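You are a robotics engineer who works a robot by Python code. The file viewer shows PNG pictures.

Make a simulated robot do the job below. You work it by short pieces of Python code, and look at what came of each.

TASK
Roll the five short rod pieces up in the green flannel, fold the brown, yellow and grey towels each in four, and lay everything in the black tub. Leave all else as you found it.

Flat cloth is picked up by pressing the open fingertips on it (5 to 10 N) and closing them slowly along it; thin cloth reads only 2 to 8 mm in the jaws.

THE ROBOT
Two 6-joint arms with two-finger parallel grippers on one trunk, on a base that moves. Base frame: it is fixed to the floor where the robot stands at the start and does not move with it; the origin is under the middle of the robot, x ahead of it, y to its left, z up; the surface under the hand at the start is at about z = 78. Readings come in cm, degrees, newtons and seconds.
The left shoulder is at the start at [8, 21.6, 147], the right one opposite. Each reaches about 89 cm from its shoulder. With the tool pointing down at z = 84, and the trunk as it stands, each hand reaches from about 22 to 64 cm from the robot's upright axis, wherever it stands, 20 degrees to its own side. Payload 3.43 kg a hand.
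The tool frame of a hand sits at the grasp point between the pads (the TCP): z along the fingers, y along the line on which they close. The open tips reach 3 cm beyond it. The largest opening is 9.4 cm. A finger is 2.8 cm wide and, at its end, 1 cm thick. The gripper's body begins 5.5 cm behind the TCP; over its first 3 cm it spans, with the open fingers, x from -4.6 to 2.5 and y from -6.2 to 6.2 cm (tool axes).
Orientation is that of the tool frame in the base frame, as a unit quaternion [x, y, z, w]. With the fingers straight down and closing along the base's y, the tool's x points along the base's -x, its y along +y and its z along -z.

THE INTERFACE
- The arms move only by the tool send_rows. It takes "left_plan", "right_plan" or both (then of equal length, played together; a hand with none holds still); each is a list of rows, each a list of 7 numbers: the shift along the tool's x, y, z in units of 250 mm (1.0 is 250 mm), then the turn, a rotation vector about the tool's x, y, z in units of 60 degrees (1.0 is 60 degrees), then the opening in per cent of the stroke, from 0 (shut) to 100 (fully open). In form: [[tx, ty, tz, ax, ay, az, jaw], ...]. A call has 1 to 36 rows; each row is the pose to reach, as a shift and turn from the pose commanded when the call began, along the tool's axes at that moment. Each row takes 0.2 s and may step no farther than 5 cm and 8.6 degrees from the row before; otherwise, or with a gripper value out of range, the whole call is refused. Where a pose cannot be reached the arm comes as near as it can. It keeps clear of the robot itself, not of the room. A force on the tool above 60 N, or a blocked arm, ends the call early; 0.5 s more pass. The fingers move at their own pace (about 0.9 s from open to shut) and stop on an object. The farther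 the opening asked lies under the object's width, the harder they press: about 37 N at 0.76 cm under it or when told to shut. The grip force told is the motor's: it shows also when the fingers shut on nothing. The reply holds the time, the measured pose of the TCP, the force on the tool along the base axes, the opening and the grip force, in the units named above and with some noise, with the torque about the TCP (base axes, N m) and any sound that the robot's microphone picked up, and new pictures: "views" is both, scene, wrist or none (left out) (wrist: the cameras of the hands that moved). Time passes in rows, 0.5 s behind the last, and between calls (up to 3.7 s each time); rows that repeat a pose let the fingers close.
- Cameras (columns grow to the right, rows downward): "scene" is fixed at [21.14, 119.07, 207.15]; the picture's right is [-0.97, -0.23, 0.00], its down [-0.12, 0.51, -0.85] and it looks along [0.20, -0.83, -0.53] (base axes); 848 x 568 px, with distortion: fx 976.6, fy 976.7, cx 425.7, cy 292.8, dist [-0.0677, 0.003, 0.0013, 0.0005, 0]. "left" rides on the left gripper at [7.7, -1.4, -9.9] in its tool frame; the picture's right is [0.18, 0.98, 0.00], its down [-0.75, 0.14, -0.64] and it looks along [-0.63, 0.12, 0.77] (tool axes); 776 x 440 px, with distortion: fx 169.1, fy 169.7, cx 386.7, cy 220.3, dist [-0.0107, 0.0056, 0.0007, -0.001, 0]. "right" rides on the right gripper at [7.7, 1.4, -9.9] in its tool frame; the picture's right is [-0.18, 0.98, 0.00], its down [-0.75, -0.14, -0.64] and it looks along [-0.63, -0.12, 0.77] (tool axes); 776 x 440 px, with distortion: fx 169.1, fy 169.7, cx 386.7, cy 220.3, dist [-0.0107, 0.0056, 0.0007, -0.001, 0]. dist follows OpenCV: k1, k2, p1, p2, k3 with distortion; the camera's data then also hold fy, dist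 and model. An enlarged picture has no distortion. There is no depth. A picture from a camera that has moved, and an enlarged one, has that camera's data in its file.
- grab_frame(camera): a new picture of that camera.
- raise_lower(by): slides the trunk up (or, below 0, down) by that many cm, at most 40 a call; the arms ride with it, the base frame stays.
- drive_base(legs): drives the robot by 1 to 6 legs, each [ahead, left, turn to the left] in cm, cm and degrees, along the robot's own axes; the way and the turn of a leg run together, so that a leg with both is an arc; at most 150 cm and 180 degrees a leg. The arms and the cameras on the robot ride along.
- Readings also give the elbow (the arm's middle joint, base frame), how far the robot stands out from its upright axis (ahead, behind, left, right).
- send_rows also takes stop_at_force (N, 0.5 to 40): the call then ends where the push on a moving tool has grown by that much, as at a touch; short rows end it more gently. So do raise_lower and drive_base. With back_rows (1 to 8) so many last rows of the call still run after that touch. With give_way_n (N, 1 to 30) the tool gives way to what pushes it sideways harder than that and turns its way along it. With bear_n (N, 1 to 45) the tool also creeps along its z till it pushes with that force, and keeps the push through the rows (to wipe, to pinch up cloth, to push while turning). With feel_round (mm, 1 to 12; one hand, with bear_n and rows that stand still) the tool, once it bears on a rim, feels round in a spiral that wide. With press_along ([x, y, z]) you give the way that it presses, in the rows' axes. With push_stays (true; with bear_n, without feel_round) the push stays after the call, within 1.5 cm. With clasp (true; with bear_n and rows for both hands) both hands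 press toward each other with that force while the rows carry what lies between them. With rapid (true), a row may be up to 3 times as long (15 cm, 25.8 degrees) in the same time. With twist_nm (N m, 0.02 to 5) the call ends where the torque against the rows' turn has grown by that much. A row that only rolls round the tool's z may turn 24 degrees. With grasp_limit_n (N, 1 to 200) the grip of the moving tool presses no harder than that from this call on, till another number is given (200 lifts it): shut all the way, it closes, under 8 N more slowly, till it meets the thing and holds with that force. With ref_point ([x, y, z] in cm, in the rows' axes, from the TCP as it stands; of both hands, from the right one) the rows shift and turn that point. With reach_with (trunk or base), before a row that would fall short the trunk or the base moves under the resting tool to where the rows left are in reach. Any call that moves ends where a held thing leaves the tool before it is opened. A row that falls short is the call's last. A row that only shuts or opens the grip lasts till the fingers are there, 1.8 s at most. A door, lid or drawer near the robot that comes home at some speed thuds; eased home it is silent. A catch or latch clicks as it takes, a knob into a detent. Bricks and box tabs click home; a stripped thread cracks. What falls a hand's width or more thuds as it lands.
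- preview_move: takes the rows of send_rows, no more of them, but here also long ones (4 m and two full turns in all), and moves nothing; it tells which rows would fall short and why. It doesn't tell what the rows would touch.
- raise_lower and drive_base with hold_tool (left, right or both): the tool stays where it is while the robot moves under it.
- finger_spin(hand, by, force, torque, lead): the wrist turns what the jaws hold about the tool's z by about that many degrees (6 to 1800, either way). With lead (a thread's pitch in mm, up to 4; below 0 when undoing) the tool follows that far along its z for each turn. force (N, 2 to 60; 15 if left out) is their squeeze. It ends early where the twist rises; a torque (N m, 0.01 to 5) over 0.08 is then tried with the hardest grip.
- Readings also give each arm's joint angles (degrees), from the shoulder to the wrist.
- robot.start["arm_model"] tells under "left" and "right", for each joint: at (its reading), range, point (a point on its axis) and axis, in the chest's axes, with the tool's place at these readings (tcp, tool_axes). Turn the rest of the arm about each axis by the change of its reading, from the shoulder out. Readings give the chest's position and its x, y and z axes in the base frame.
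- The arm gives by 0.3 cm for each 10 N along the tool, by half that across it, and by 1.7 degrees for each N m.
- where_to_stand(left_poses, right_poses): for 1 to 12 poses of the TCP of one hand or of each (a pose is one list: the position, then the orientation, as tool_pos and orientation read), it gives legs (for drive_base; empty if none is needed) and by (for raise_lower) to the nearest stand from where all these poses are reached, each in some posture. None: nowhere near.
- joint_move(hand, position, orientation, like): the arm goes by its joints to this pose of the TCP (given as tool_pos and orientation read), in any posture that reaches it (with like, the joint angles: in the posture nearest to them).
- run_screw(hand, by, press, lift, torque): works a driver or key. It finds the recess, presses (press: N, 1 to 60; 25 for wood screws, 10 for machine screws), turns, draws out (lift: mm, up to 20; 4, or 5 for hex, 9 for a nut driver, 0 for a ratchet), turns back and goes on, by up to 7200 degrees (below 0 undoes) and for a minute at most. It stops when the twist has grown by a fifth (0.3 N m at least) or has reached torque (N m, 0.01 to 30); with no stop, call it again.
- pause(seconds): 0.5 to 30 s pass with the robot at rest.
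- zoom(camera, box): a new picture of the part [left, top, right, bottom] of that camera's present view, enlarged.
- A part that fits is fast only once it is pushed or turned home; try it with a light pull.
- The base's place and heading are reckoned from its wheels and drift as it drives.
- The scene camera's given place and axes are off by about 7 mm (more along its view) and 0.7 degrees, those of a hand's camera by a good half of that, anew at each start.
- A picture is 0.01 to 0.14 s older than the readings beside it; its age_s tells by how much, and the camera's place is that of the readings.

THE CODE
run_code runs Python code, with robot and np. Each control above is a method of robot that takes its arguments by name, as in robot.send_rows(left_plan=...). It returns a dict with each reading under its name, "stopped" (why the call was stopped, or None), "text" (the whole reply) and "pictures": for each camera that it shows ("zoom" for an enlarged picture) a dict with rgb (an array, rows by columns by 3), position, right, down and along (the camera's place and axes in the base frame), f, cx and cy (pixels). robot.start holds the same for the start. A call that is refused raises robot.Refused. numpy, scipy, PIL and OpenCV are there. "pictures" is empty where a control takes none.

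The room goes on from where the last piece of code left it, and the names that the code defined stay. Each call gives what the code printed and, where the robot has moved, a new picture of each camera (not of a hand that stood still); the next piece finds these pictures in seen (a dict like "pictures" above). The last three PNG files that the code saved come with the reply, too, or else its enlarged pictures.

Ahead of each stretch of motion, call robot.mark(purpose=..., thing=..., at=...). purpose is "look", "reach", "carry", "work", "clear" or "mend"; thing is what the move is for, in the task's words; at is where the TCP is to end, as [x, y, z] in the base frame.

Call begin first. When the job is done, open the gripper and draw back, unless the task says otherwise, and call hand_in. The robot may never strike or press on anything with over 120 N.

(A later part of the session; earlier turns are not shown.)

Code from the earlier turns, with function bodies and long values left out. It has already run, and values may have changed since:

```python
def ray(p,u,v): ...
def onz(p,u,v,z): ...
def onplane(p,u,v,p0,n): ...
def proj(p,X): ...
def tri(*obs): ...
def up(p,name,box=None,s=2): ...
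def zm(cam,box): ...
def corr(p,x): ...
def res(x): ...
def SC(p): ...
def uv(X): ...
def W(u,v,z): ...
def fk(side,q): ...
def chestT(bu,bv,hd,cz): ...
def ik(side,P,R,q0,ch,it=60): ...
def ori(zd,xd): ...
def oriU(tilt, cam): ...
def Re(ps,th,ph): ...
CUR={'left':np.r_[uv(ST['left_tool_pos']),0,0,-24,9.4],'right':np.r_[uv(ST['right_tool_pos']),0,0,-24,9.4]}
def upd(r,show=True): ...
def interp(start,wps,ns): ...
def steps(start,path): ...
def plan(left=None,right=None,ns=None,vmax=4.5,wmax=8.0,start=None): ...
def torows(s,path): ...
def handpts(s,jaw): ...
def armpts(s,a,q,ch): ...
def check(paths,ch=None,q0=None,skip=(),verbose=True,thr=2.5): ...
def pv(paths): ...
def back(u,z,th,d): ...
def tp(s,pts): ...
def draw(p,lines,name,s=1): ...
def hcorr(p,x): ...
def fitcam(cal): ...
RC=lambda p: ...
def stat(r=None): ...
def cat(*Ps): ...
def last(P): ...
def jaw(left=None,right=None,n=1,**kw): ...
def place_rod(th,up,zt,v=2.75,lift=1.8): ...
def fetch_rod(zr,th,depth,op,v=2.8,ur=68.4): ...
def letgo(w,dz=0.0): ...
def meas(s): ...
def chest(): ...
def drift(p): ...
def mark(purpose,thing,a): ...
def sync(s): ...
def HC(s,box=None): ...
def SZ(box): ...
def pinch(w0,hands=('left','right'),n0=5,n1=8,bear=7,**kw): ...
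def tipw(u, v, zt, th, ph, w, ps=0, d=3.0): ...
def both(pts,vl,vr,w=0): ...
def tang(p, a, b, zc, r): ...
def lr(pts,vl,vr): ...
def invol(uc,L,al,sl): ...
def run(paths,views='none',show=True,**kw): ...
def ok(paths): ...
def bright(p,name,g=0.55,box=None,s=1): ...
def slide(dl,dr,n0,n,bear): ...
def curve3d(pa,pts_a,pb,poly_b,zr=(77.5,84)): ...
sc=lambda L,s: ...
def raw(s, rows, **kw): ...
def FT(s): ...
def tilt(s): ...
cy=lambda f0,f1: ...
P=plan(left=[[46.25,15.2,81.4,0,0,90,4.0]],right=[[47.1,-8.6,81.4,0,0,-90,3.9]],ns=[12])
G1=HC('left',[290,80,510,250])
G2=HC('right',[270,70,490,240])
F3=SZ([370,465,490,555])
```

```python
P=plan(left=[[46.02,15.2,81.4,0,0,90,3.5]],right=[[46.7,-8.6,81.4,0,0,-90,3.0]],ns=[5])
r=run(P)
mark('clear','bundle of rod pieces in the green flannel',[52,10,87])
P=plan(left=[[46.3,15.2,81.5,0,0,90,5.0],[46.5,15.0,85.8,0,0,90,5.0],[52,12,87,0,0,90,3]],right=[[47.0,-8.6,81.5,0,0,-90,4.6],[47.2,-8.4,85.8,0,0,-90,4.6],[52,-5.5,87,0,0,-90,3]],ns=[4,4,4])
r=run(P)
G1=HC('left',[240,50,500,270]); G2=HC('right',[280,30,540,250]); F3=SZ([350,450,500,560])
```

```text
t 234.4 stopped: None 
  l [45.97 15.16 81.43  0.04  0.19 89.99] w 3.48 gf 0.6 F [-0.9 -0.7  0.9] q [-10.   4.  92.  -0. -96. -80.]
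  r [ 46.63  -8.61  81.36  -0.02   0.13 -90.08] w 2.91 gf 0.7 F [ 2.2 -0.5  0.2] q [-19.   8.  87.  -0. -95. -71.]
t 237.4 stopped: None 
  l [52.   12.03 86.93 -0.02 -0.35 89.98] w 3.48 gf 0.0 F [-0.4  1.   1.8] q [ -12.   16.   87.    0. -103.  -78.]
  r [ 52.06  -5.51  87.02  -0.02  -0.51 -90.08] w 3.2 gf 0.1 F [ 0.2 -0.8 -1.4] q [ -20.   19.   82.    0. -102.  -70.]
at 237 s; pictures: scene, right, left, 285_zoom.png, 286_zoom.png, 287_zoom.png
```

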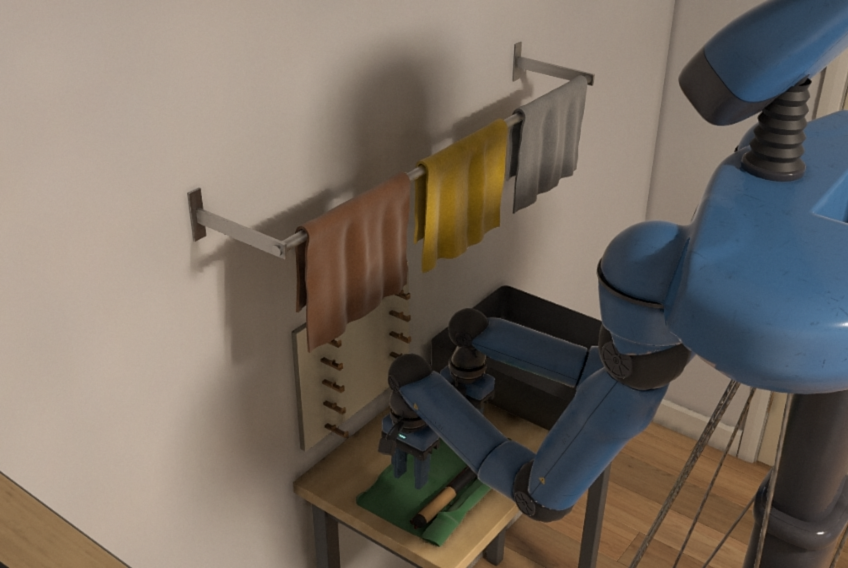

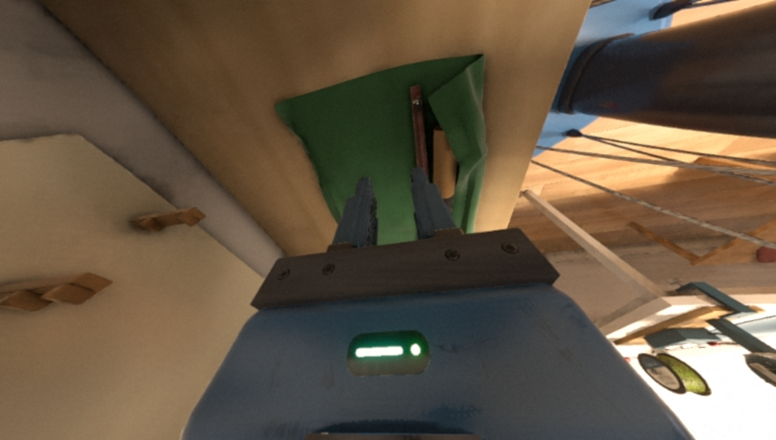

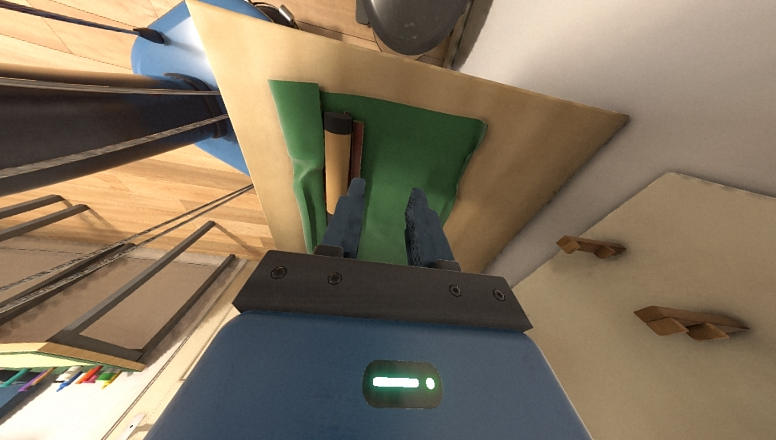

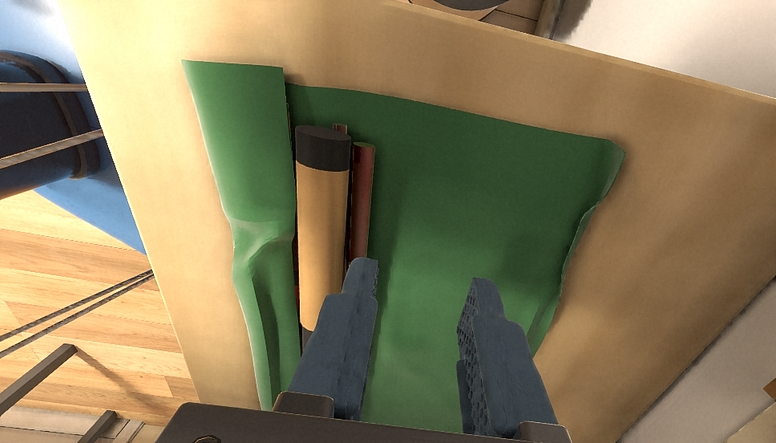

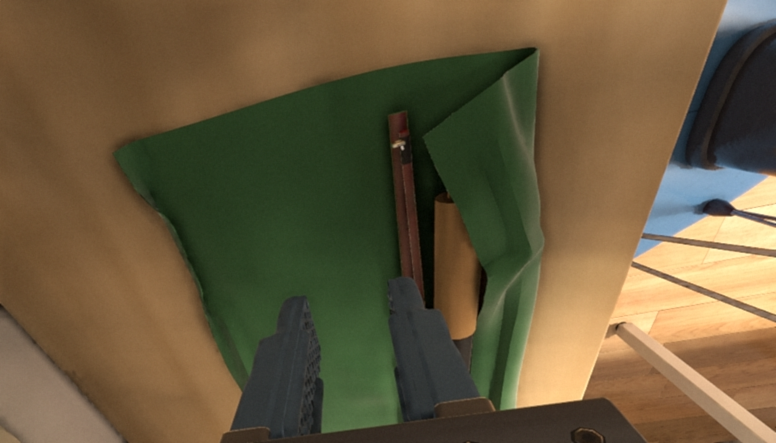

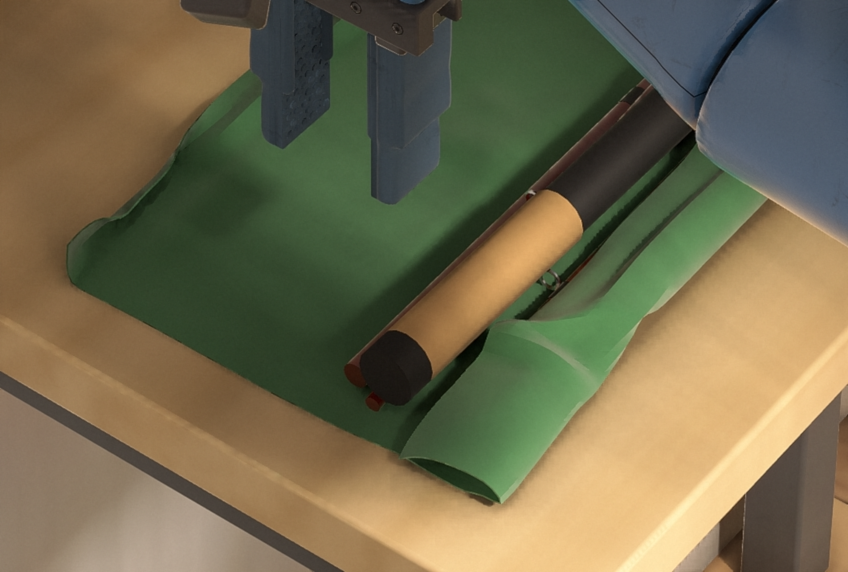

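```python
mark('mend','inner flap of the green flannel',[44.2,12.3,82.3])
P=plan(left=[[44.3,12.3,85.5,0,0,0,3.2]],right=[[44.7,-5.0,85.5,0,0,0,3.2]],ns=[8]); check(P)
G1o,G2o,F3o=G1,G2,F3
if ok(P): r=run(P)
G1=HC('left',[200,90,520,260]); G2=HC('right',[260,80,580,250]); F3=SZ([395,455,510,550])
```

```text
left 17 rows; ik err 0.01 @ 8 qmin [ -14.    3.   87.   -0. -104.  -77.] qmax [ -12.   15.  101.    0. -103.   14.] dq 8.0 {}
right 17 rows; ik err 0.01 @ 8 qmin [ -24.    8.   82.    0. -103.  -69.] qmax [ -20.   19.   95.    0. -102.   24.] dq 8.0 {}
 arm gap 4.0 @ 11
t 241.3 stopped: None 
  l [44.3  12.33 85.53 -0.    0.   -0.  ] w 3.17 gf 0.1 F [ 0.3 -0.2  1.6] q [ -14.    3.  101.   -0. -104.   14.]
  r [44.67 -4.95 85.48 -0.    0.    0.  ] w 3.2 gf 0.0 F [ 1.  -0.3 -1. ] q [ -25.    7.   95.   -0. -102.   24.]
at 241 s; pictures: scene, right, left, 291_zoom.png, 292_zoom.png, 293_zoom.png
```

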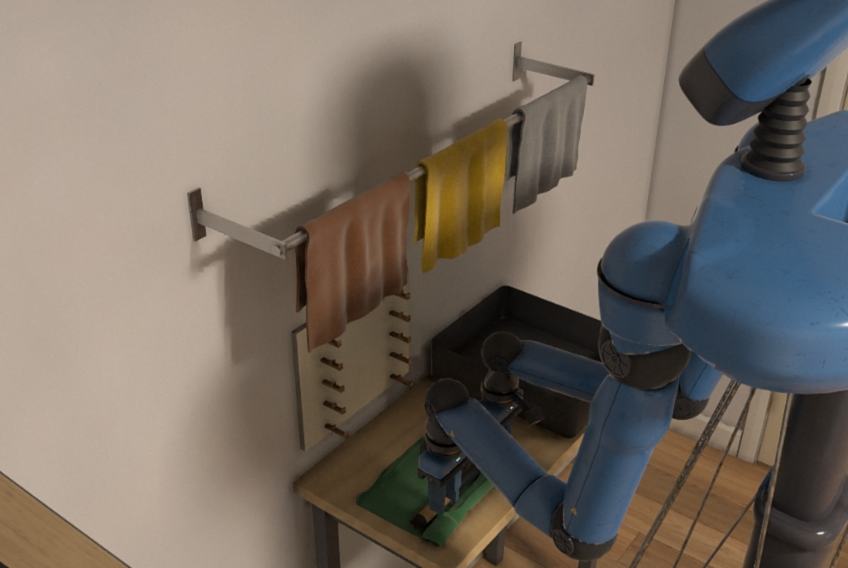

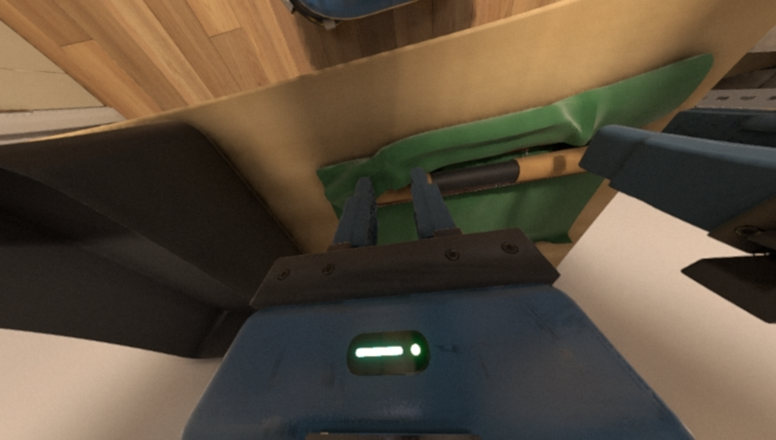

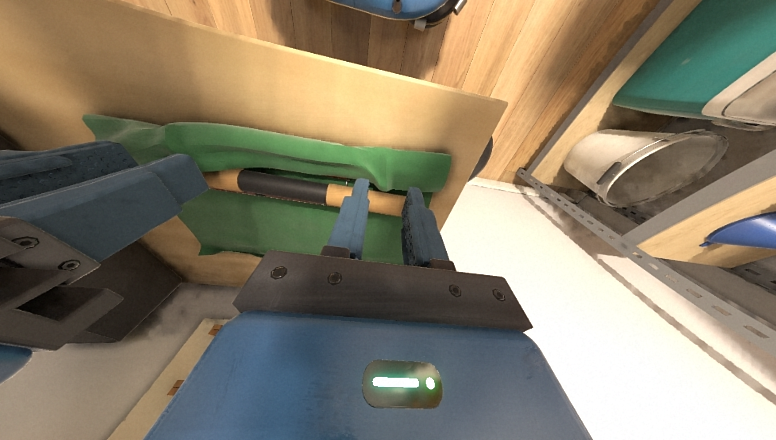

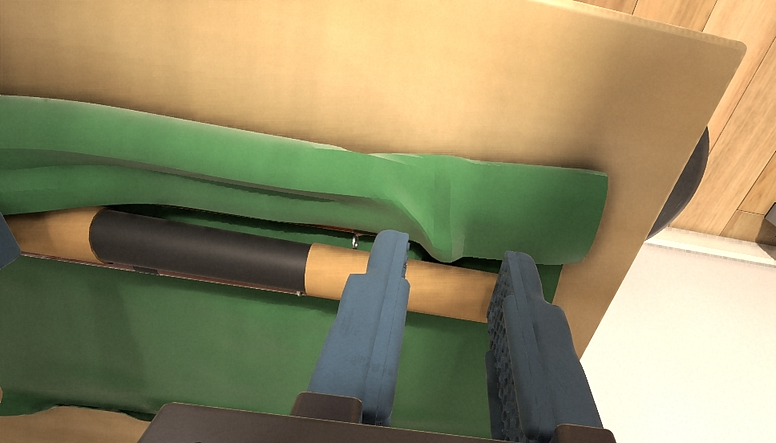

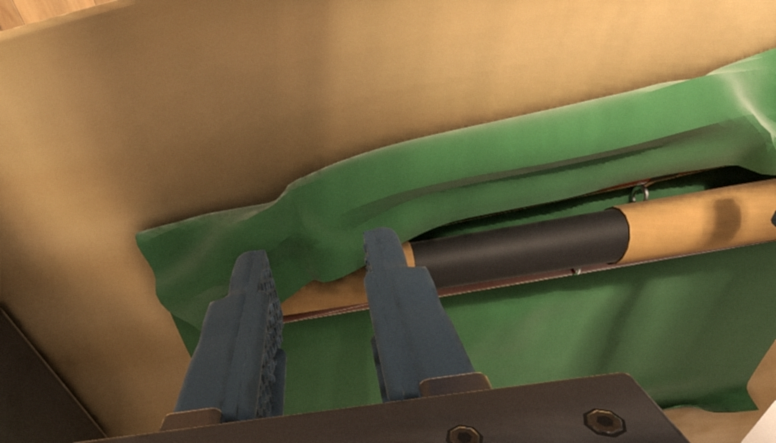

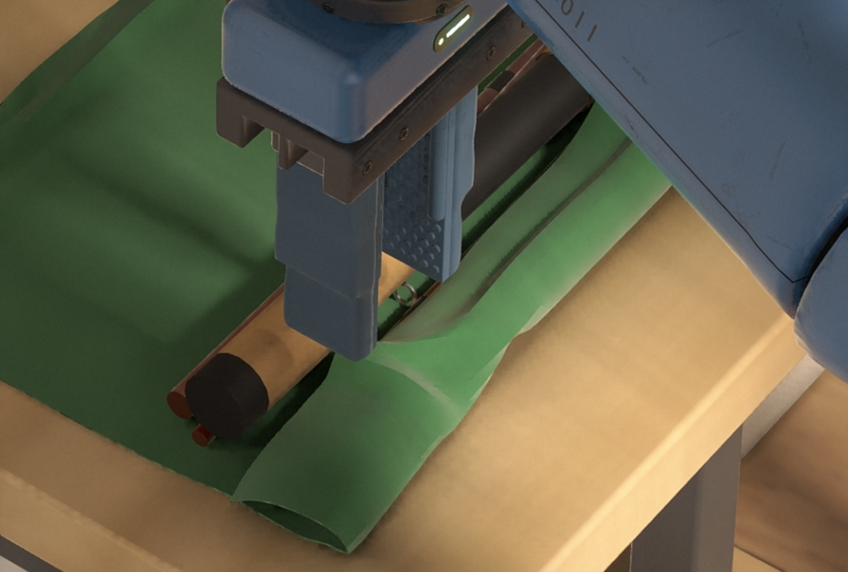

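```python
import inspect
print(CUR)
stat()
```

```text
{'left': array([44.3 , 12.33, 85.53, -0.  ,  0.  , -0.  ,  3.2 ]), 'right': array([44.67, -4.95, 85.48, -0.  ,  0.  ,  0.  ,  3.2 ])}
  l [44.3  12.33 85.53 -0.    0.   -0.  ] w 3.17 gf 0.1 F [ 0.3 -0.2  1.6] q [ -14.    3.  101.   -0. -104.   14.]
  r [44.67 -4.95 85.48 -0.    0.    0.  ] w 3.2 gf 0.0 F [ 1.  -0.3 -1. ] q [ -25.    7.   95.   -0. -102.   24.]
at 241 s; pictures: none, as the robot has not moved
```

```python
from PIL import Image
sc=robot.grab_frame(camera='scene')['pictures']['scene']
Image.fromarray(sc['rgb']).save('/tmp/sc.png')
G1=HC('left'); G2=HC('right')
print(type(G1), G1.keys())
bright(G1,'/tmp/g1.png',s=2) 
bright(G2,'/tmp/g2.png',s=2)
import dis
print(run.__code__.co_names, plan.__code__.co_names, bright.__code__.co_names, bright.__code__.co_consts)
```

```text
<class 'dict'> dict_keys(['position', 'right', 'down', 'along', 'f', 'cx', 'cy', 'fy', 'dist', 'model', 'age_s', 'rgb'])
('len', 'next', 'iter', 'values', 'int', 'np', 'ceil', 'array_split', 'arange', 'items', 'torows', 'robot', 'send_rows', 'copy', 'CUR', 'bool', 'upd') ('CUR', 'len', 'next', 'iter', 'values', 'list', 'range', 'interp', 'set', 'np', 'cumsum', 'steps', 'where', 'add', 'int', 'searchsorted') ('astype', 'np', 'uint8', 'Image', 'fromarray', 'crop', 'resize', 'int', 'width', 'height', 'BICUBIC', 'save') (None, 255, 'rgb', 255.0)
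at 241 s; pictures: sc.png, g1.png, g2.png
```

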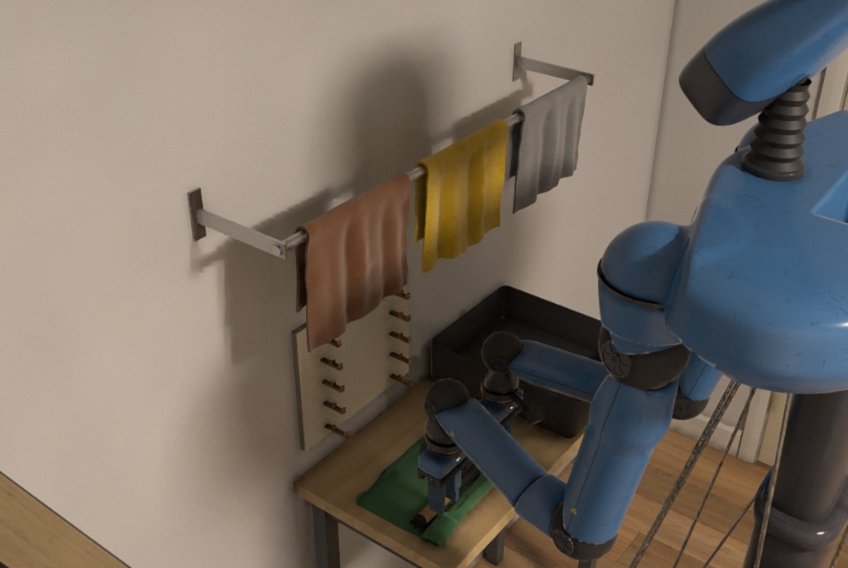

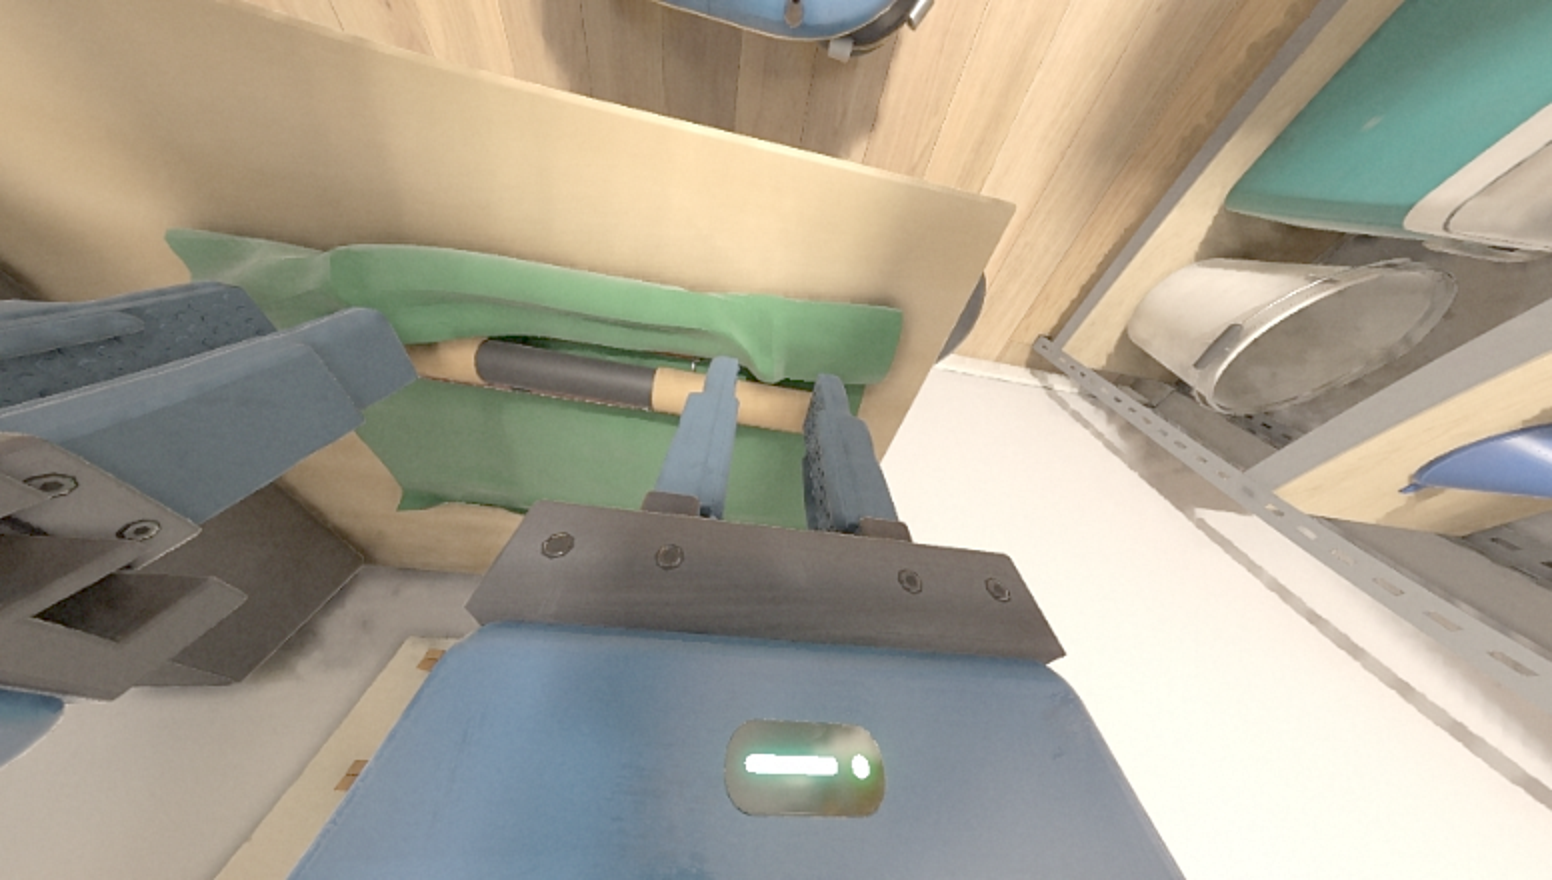

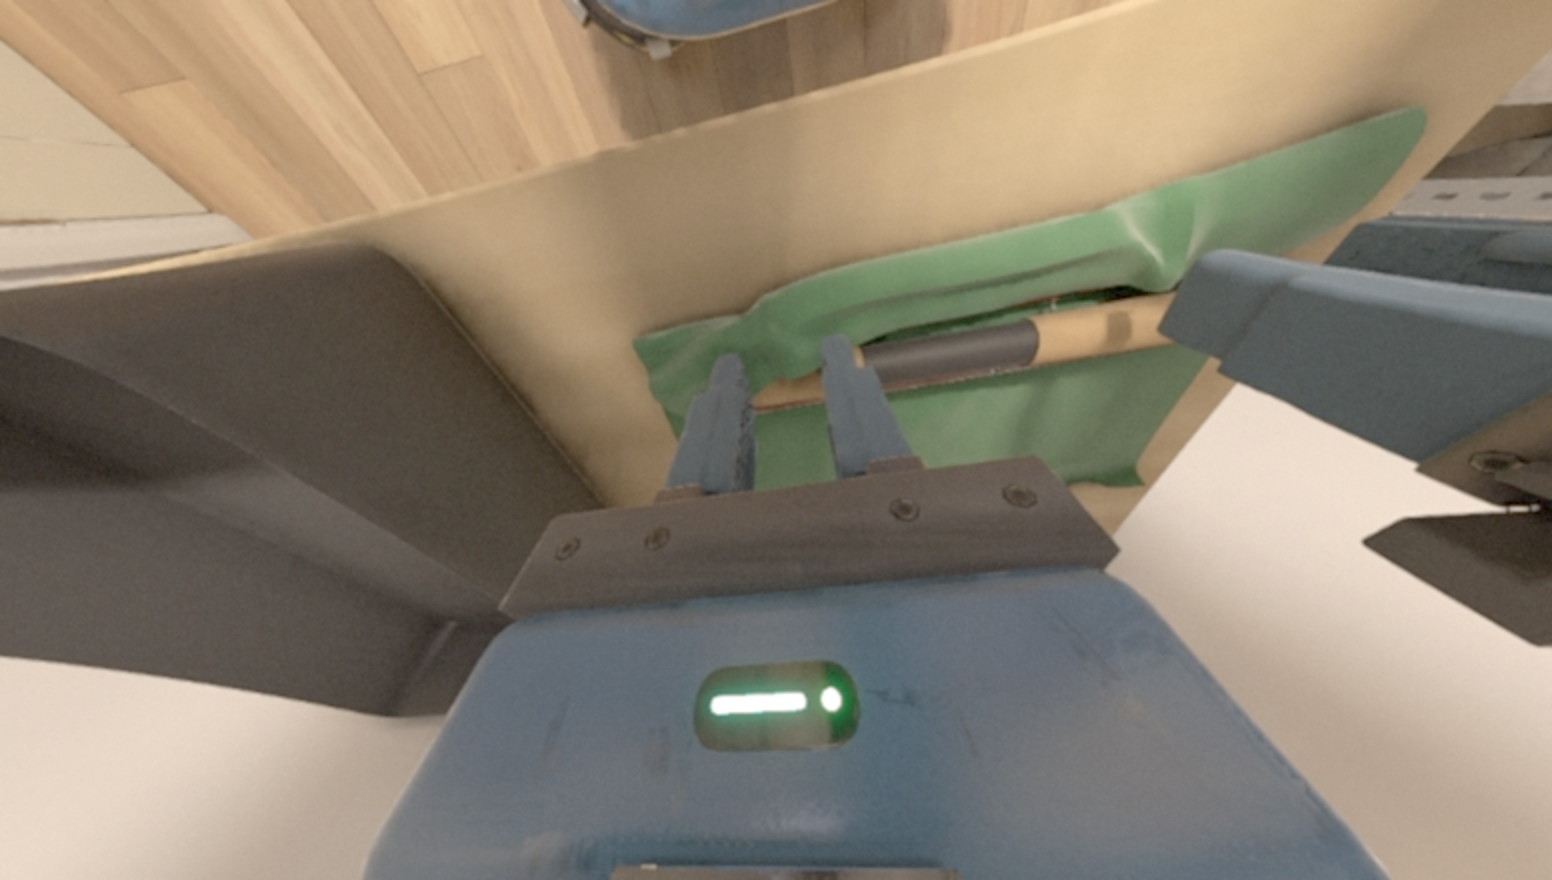

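```python
z1=SZ([350,450,510,560])
bright(z1,'/tmp/z1.png',s=1.5)
z2=HC('left',[320,120,470,230]); bright(z2,'/tmp/z2.png',s=1.5)
z3=HC('right',[300,110,450,220]); bright(z3,'/tmp/z3.png',s=1.5)
print(z1['rgb'].shape,z2['rgb'].shape)
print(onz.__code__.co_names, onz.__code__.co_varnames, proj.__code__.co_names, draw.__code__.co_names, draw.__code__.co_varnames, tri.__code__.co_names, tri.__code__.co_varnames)
```

```text
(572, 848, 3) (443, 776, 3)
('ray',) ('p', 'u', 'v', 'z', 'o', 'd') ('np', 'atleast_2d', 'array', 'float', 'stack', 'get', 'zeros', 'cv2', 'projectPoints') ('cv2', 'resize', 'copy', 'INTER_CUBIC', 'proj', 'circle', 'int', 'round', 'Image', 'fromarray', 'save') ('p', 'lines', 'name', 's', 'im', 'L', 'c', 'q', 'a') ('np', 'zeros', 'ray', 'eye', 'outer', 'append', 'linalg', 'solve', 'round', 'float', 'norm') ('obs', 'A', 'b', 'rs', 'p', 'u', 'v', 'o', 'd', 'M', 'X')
at 241 s; pictures: z1.png, z2.png, z3.png
```

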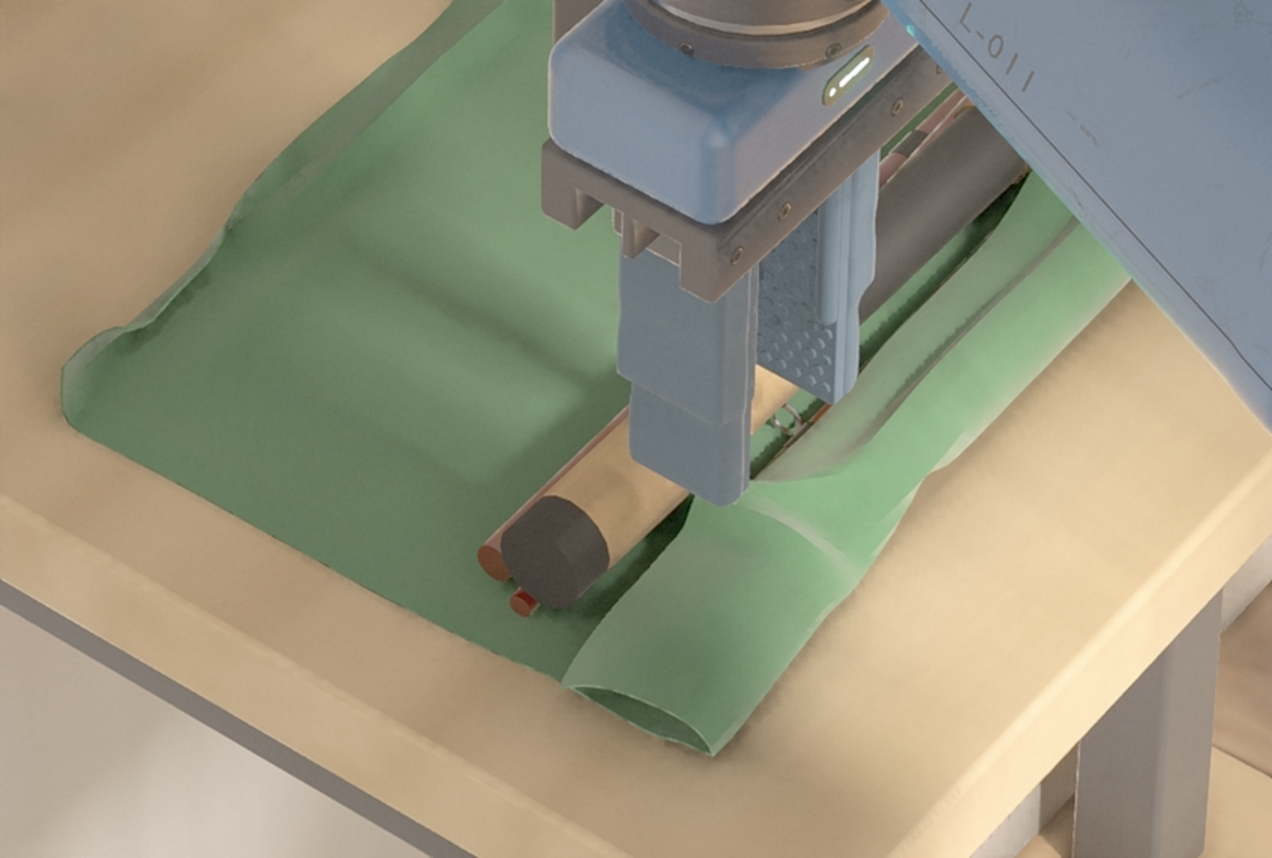

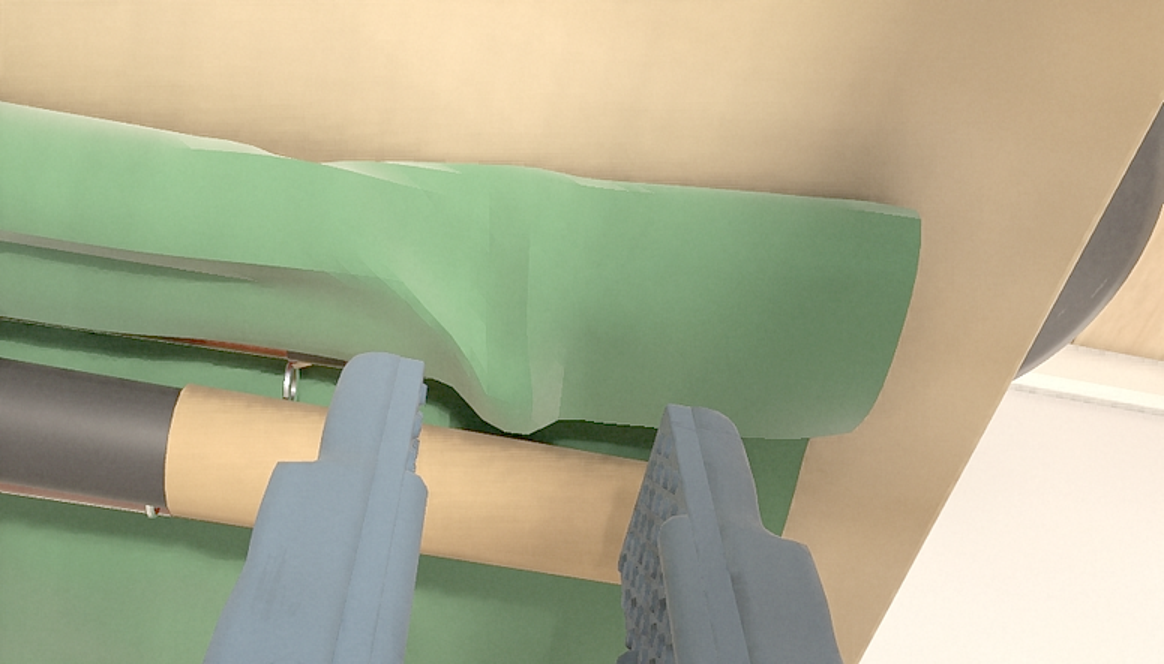

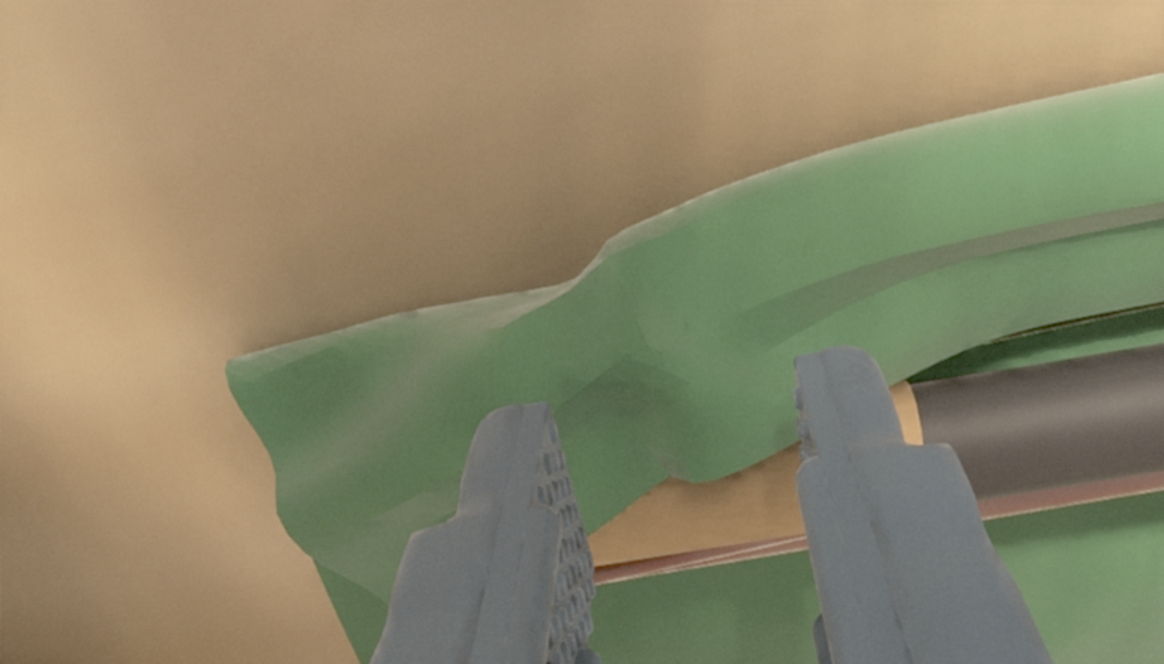

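```python
mark('reach','green flannel',[44.2,12.3,82.25])
P=plan(left=[[44.15,12.35,82.25,0,0,0,2.8]],right=[[44.35,-4.95,82.25,0,0,0,3.1]],ns=[4])
r=run(P,stop_at_force=7,grasp_limit_n=200)
print(r['stopped'])
z2=HC('left',[320,120,470,230]); bright(z2,'/tmp/z2.png',s=1.2)
z3=HC('right',[300,110,450,220]); bright(z3,'/tmp/z3.png',s=1.2)
z1=SZ([350,450,510,560]); bright(z1,'/tmp/z1.png',s=1.2)
```

```text
t 243.8 stopped: None 
  l [44.18 12.37 82.32  0.   -0.    0.  ] w 2.78 gf 0.2 F [-0.6 -1.7  3. ] q [-14.   3.  96.   0. -98.  14.]
  r [44.32 -4.99 82.23  0.    0.    0.  ] w 3.09 gf 0.1 F [0.6 0.1 0.7] q [-25.   7.  90.  -0. -97.  25.]
None
at 244 s; pictures: scene, right, left, z2.png, z3.png, z1.png
```

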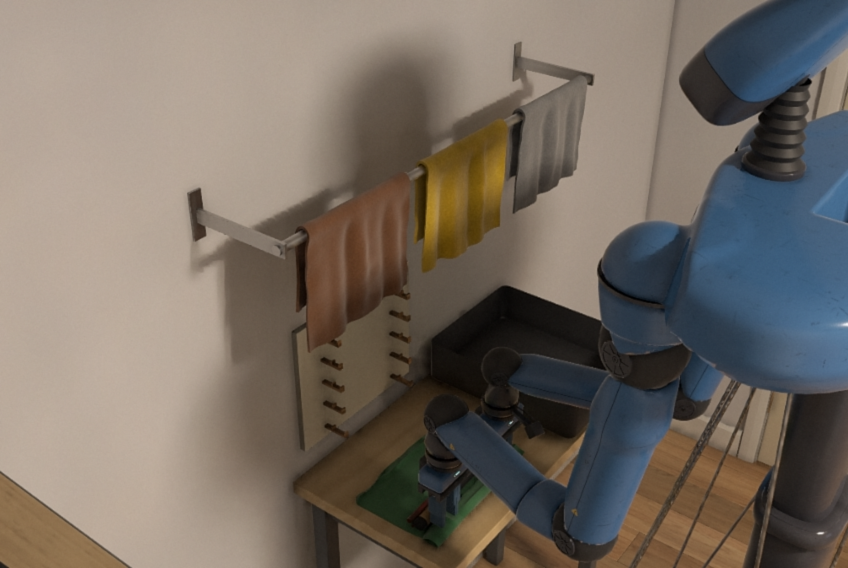

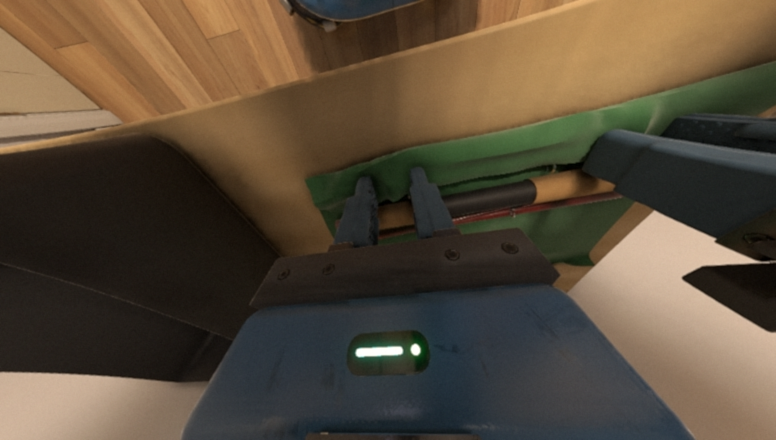

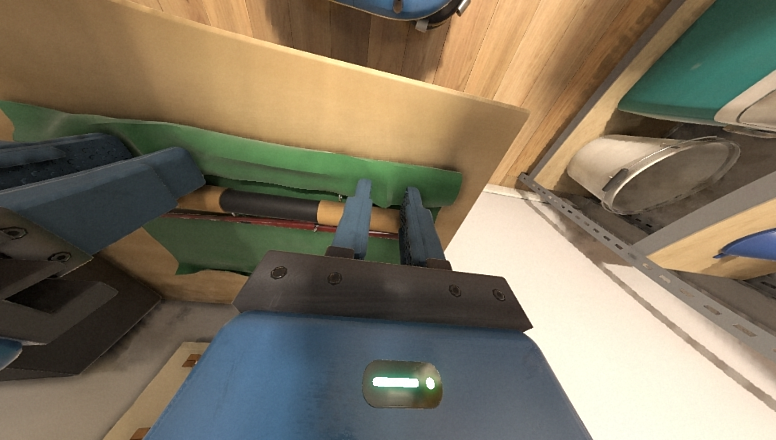

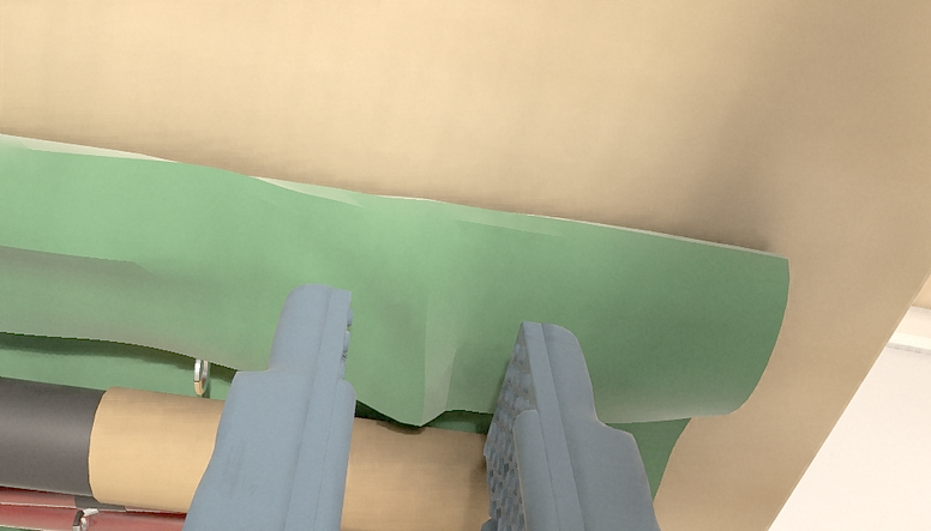

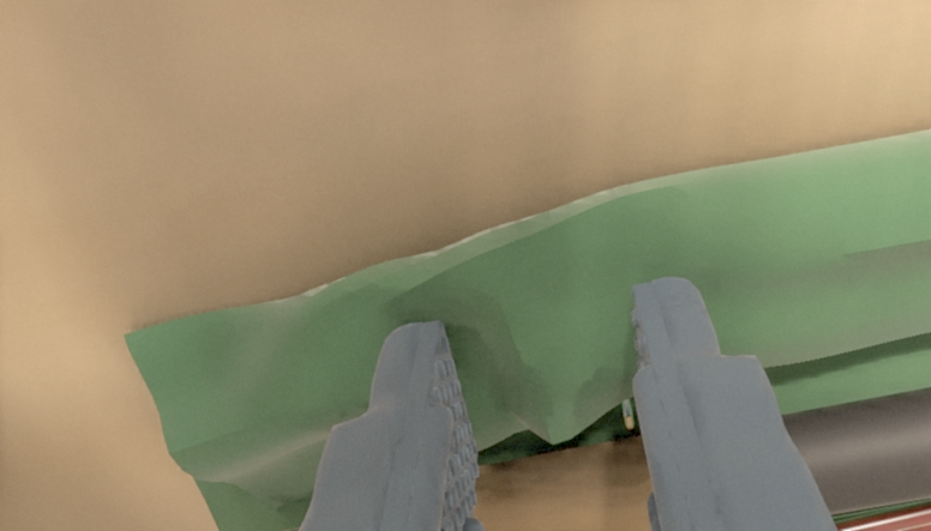

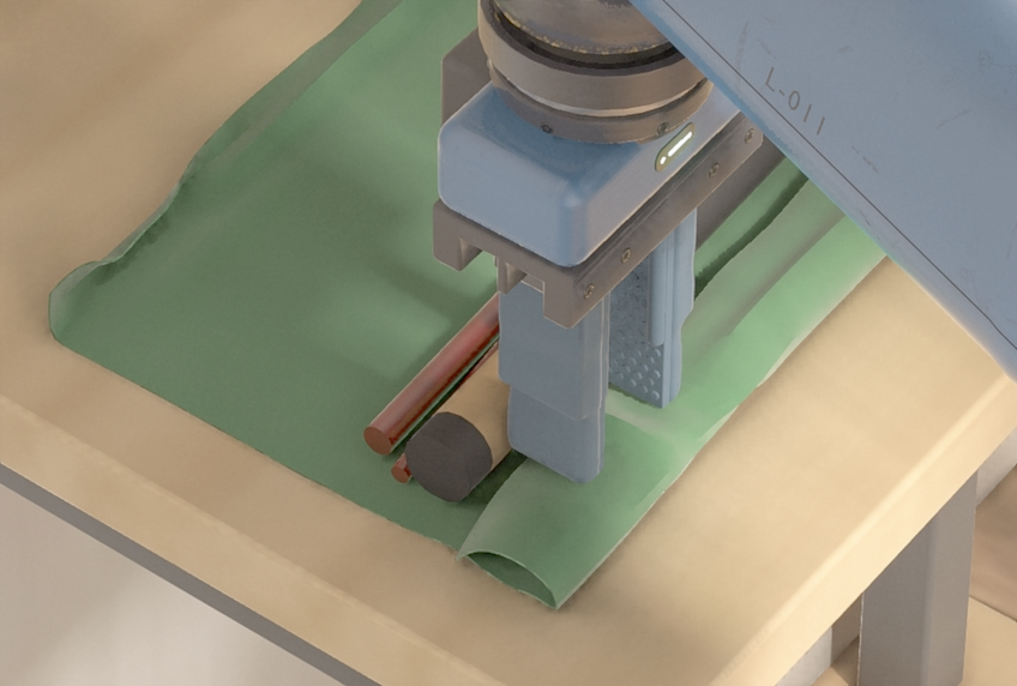

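```python
mark('work','green flannel',[44.2,12.3,82.25])
r=jaw(left=0,right=0,grasp_limit_n=200)
z2=HC('left',[320,120,470,230]); bright(z2,'/tmp/z2.png',s=1.2)
z3=HC('right',[300,110,450,220]); bright(z3,'/tmp/z3.png',s=1.2)
z1=SZ([350,450,510,560]); bright(z1,'/tmp/z1.png',s=1.2)
```

```text
t 249.0 stopped: None 
  l [44.16 12.33 82.31  0.   -0.    0.  ] w 0.0 gf 17.2 F [-0.9 -1.5  4.4] q [-14.   3.  95.   0. -98.  15.]
  r [44.33 -4.95 82.23  0.    0.    0.  ] w 0.18 gf 36.3 F [0.4 0.8 1. ] q [-25.   7.  90.   0. -97.  25.]
at 249 s; pictures: scene, right, left, z2.png, z3.png, z1.png
```

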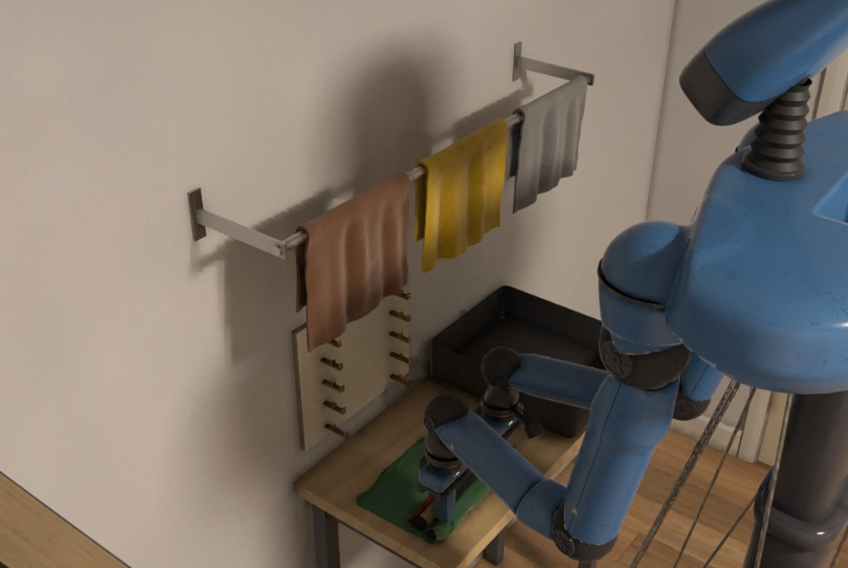

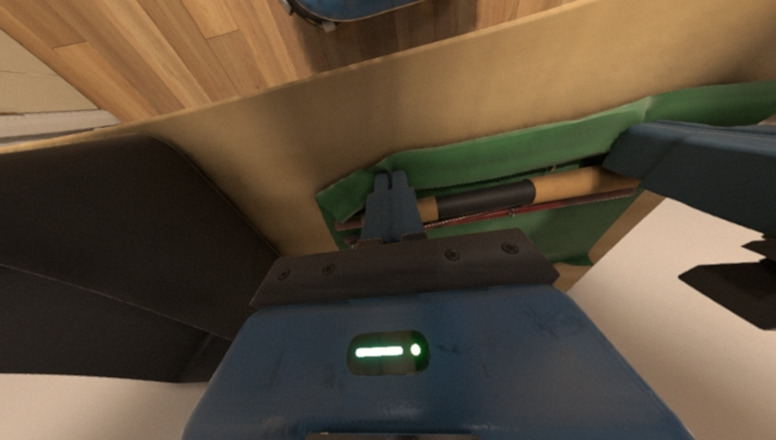

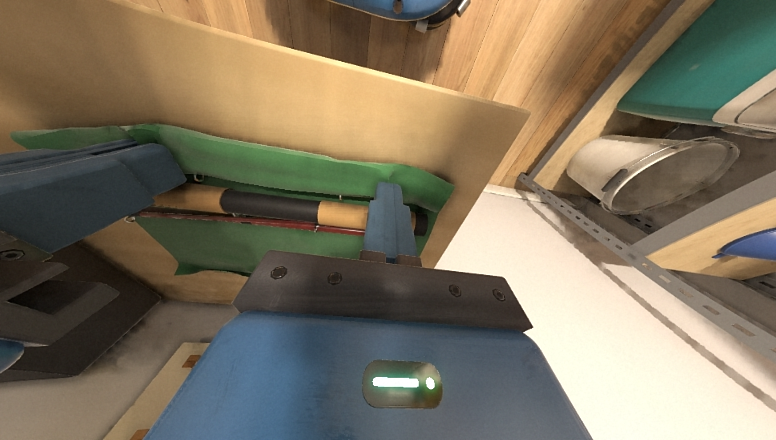

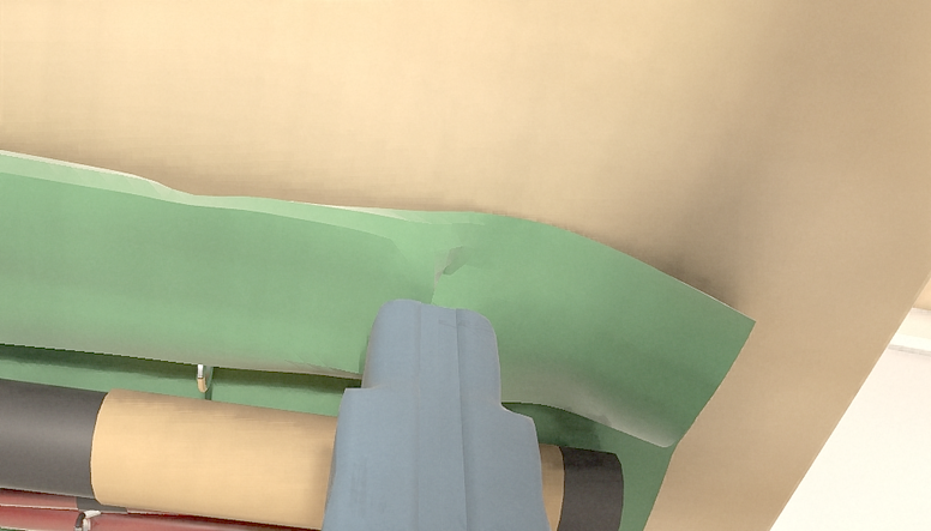

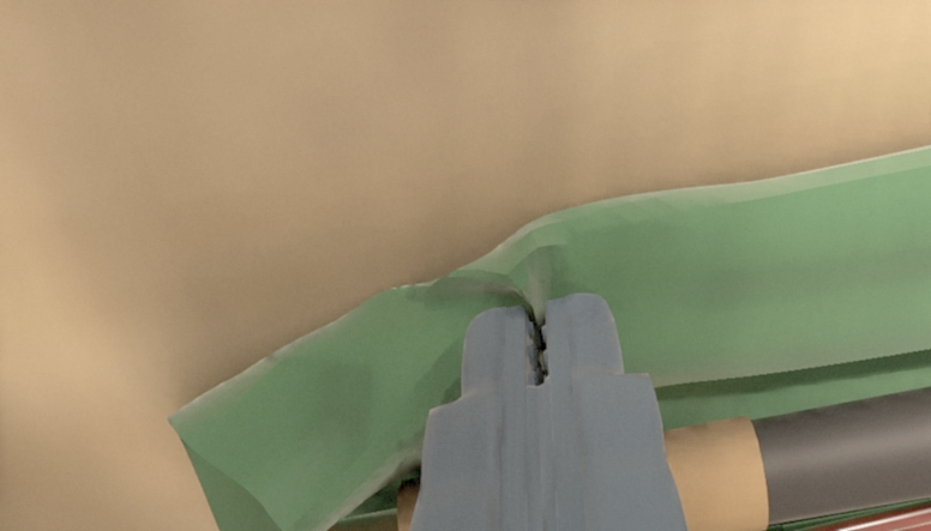

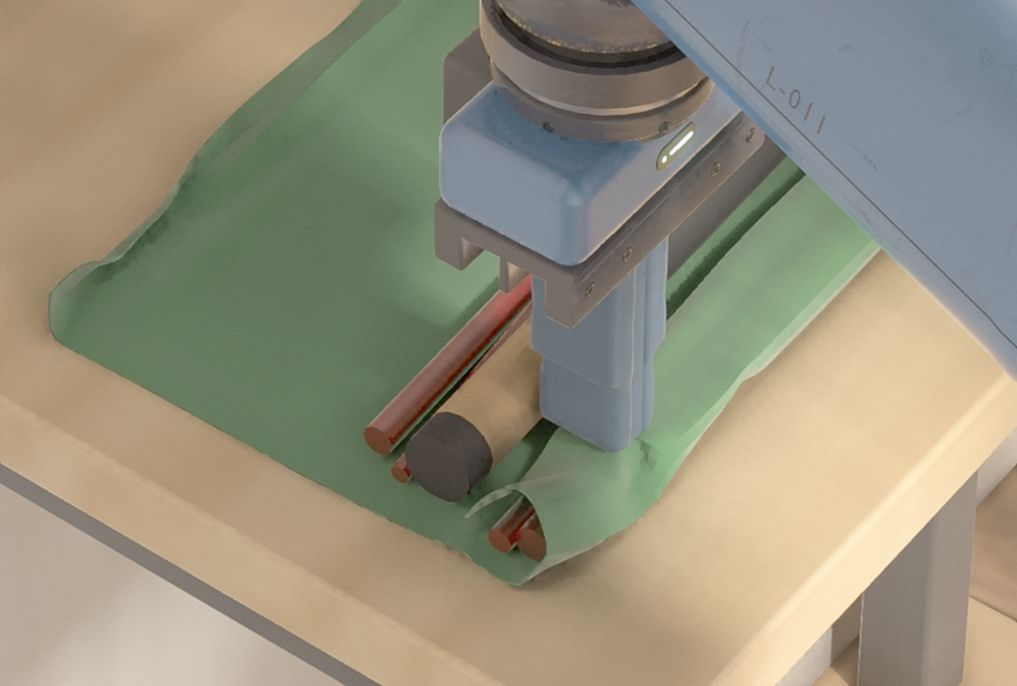

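```python
mark('mend','green flannel',[44.2,12.3,82.25])
r=jaw(left=3.0)
z2=HC('left',[320,120,470,230]); bright(z2,'/tmp/z2.png',s=1.2)
z3=HC('right',[480,60,680,200]); bright(z3,'/tmp/z3.png',s=1.2)
z1=SZ([395,475,485,550]); bright(z1,'/tmp/z1.png',s=1.2)
```

```text
t 250.0 stopped: None 
  l [44.16 12.28 82.3   0.   -0.    0.  ] w 2.99 gf 0.1 F [-0.7 -2.6  4.2] q [-14.   3.  95.   0. -98.  15.]
  r [44.33 -4.95 82.23  0.    0.    0.  ] w 0.18 gf 37.1 F [0.4 1.1 1. ] q [-25.   7.  90.   0. -97.  25.]
at 250 s; pictures: scene, left, z2.png, z3.png, z1.png
```

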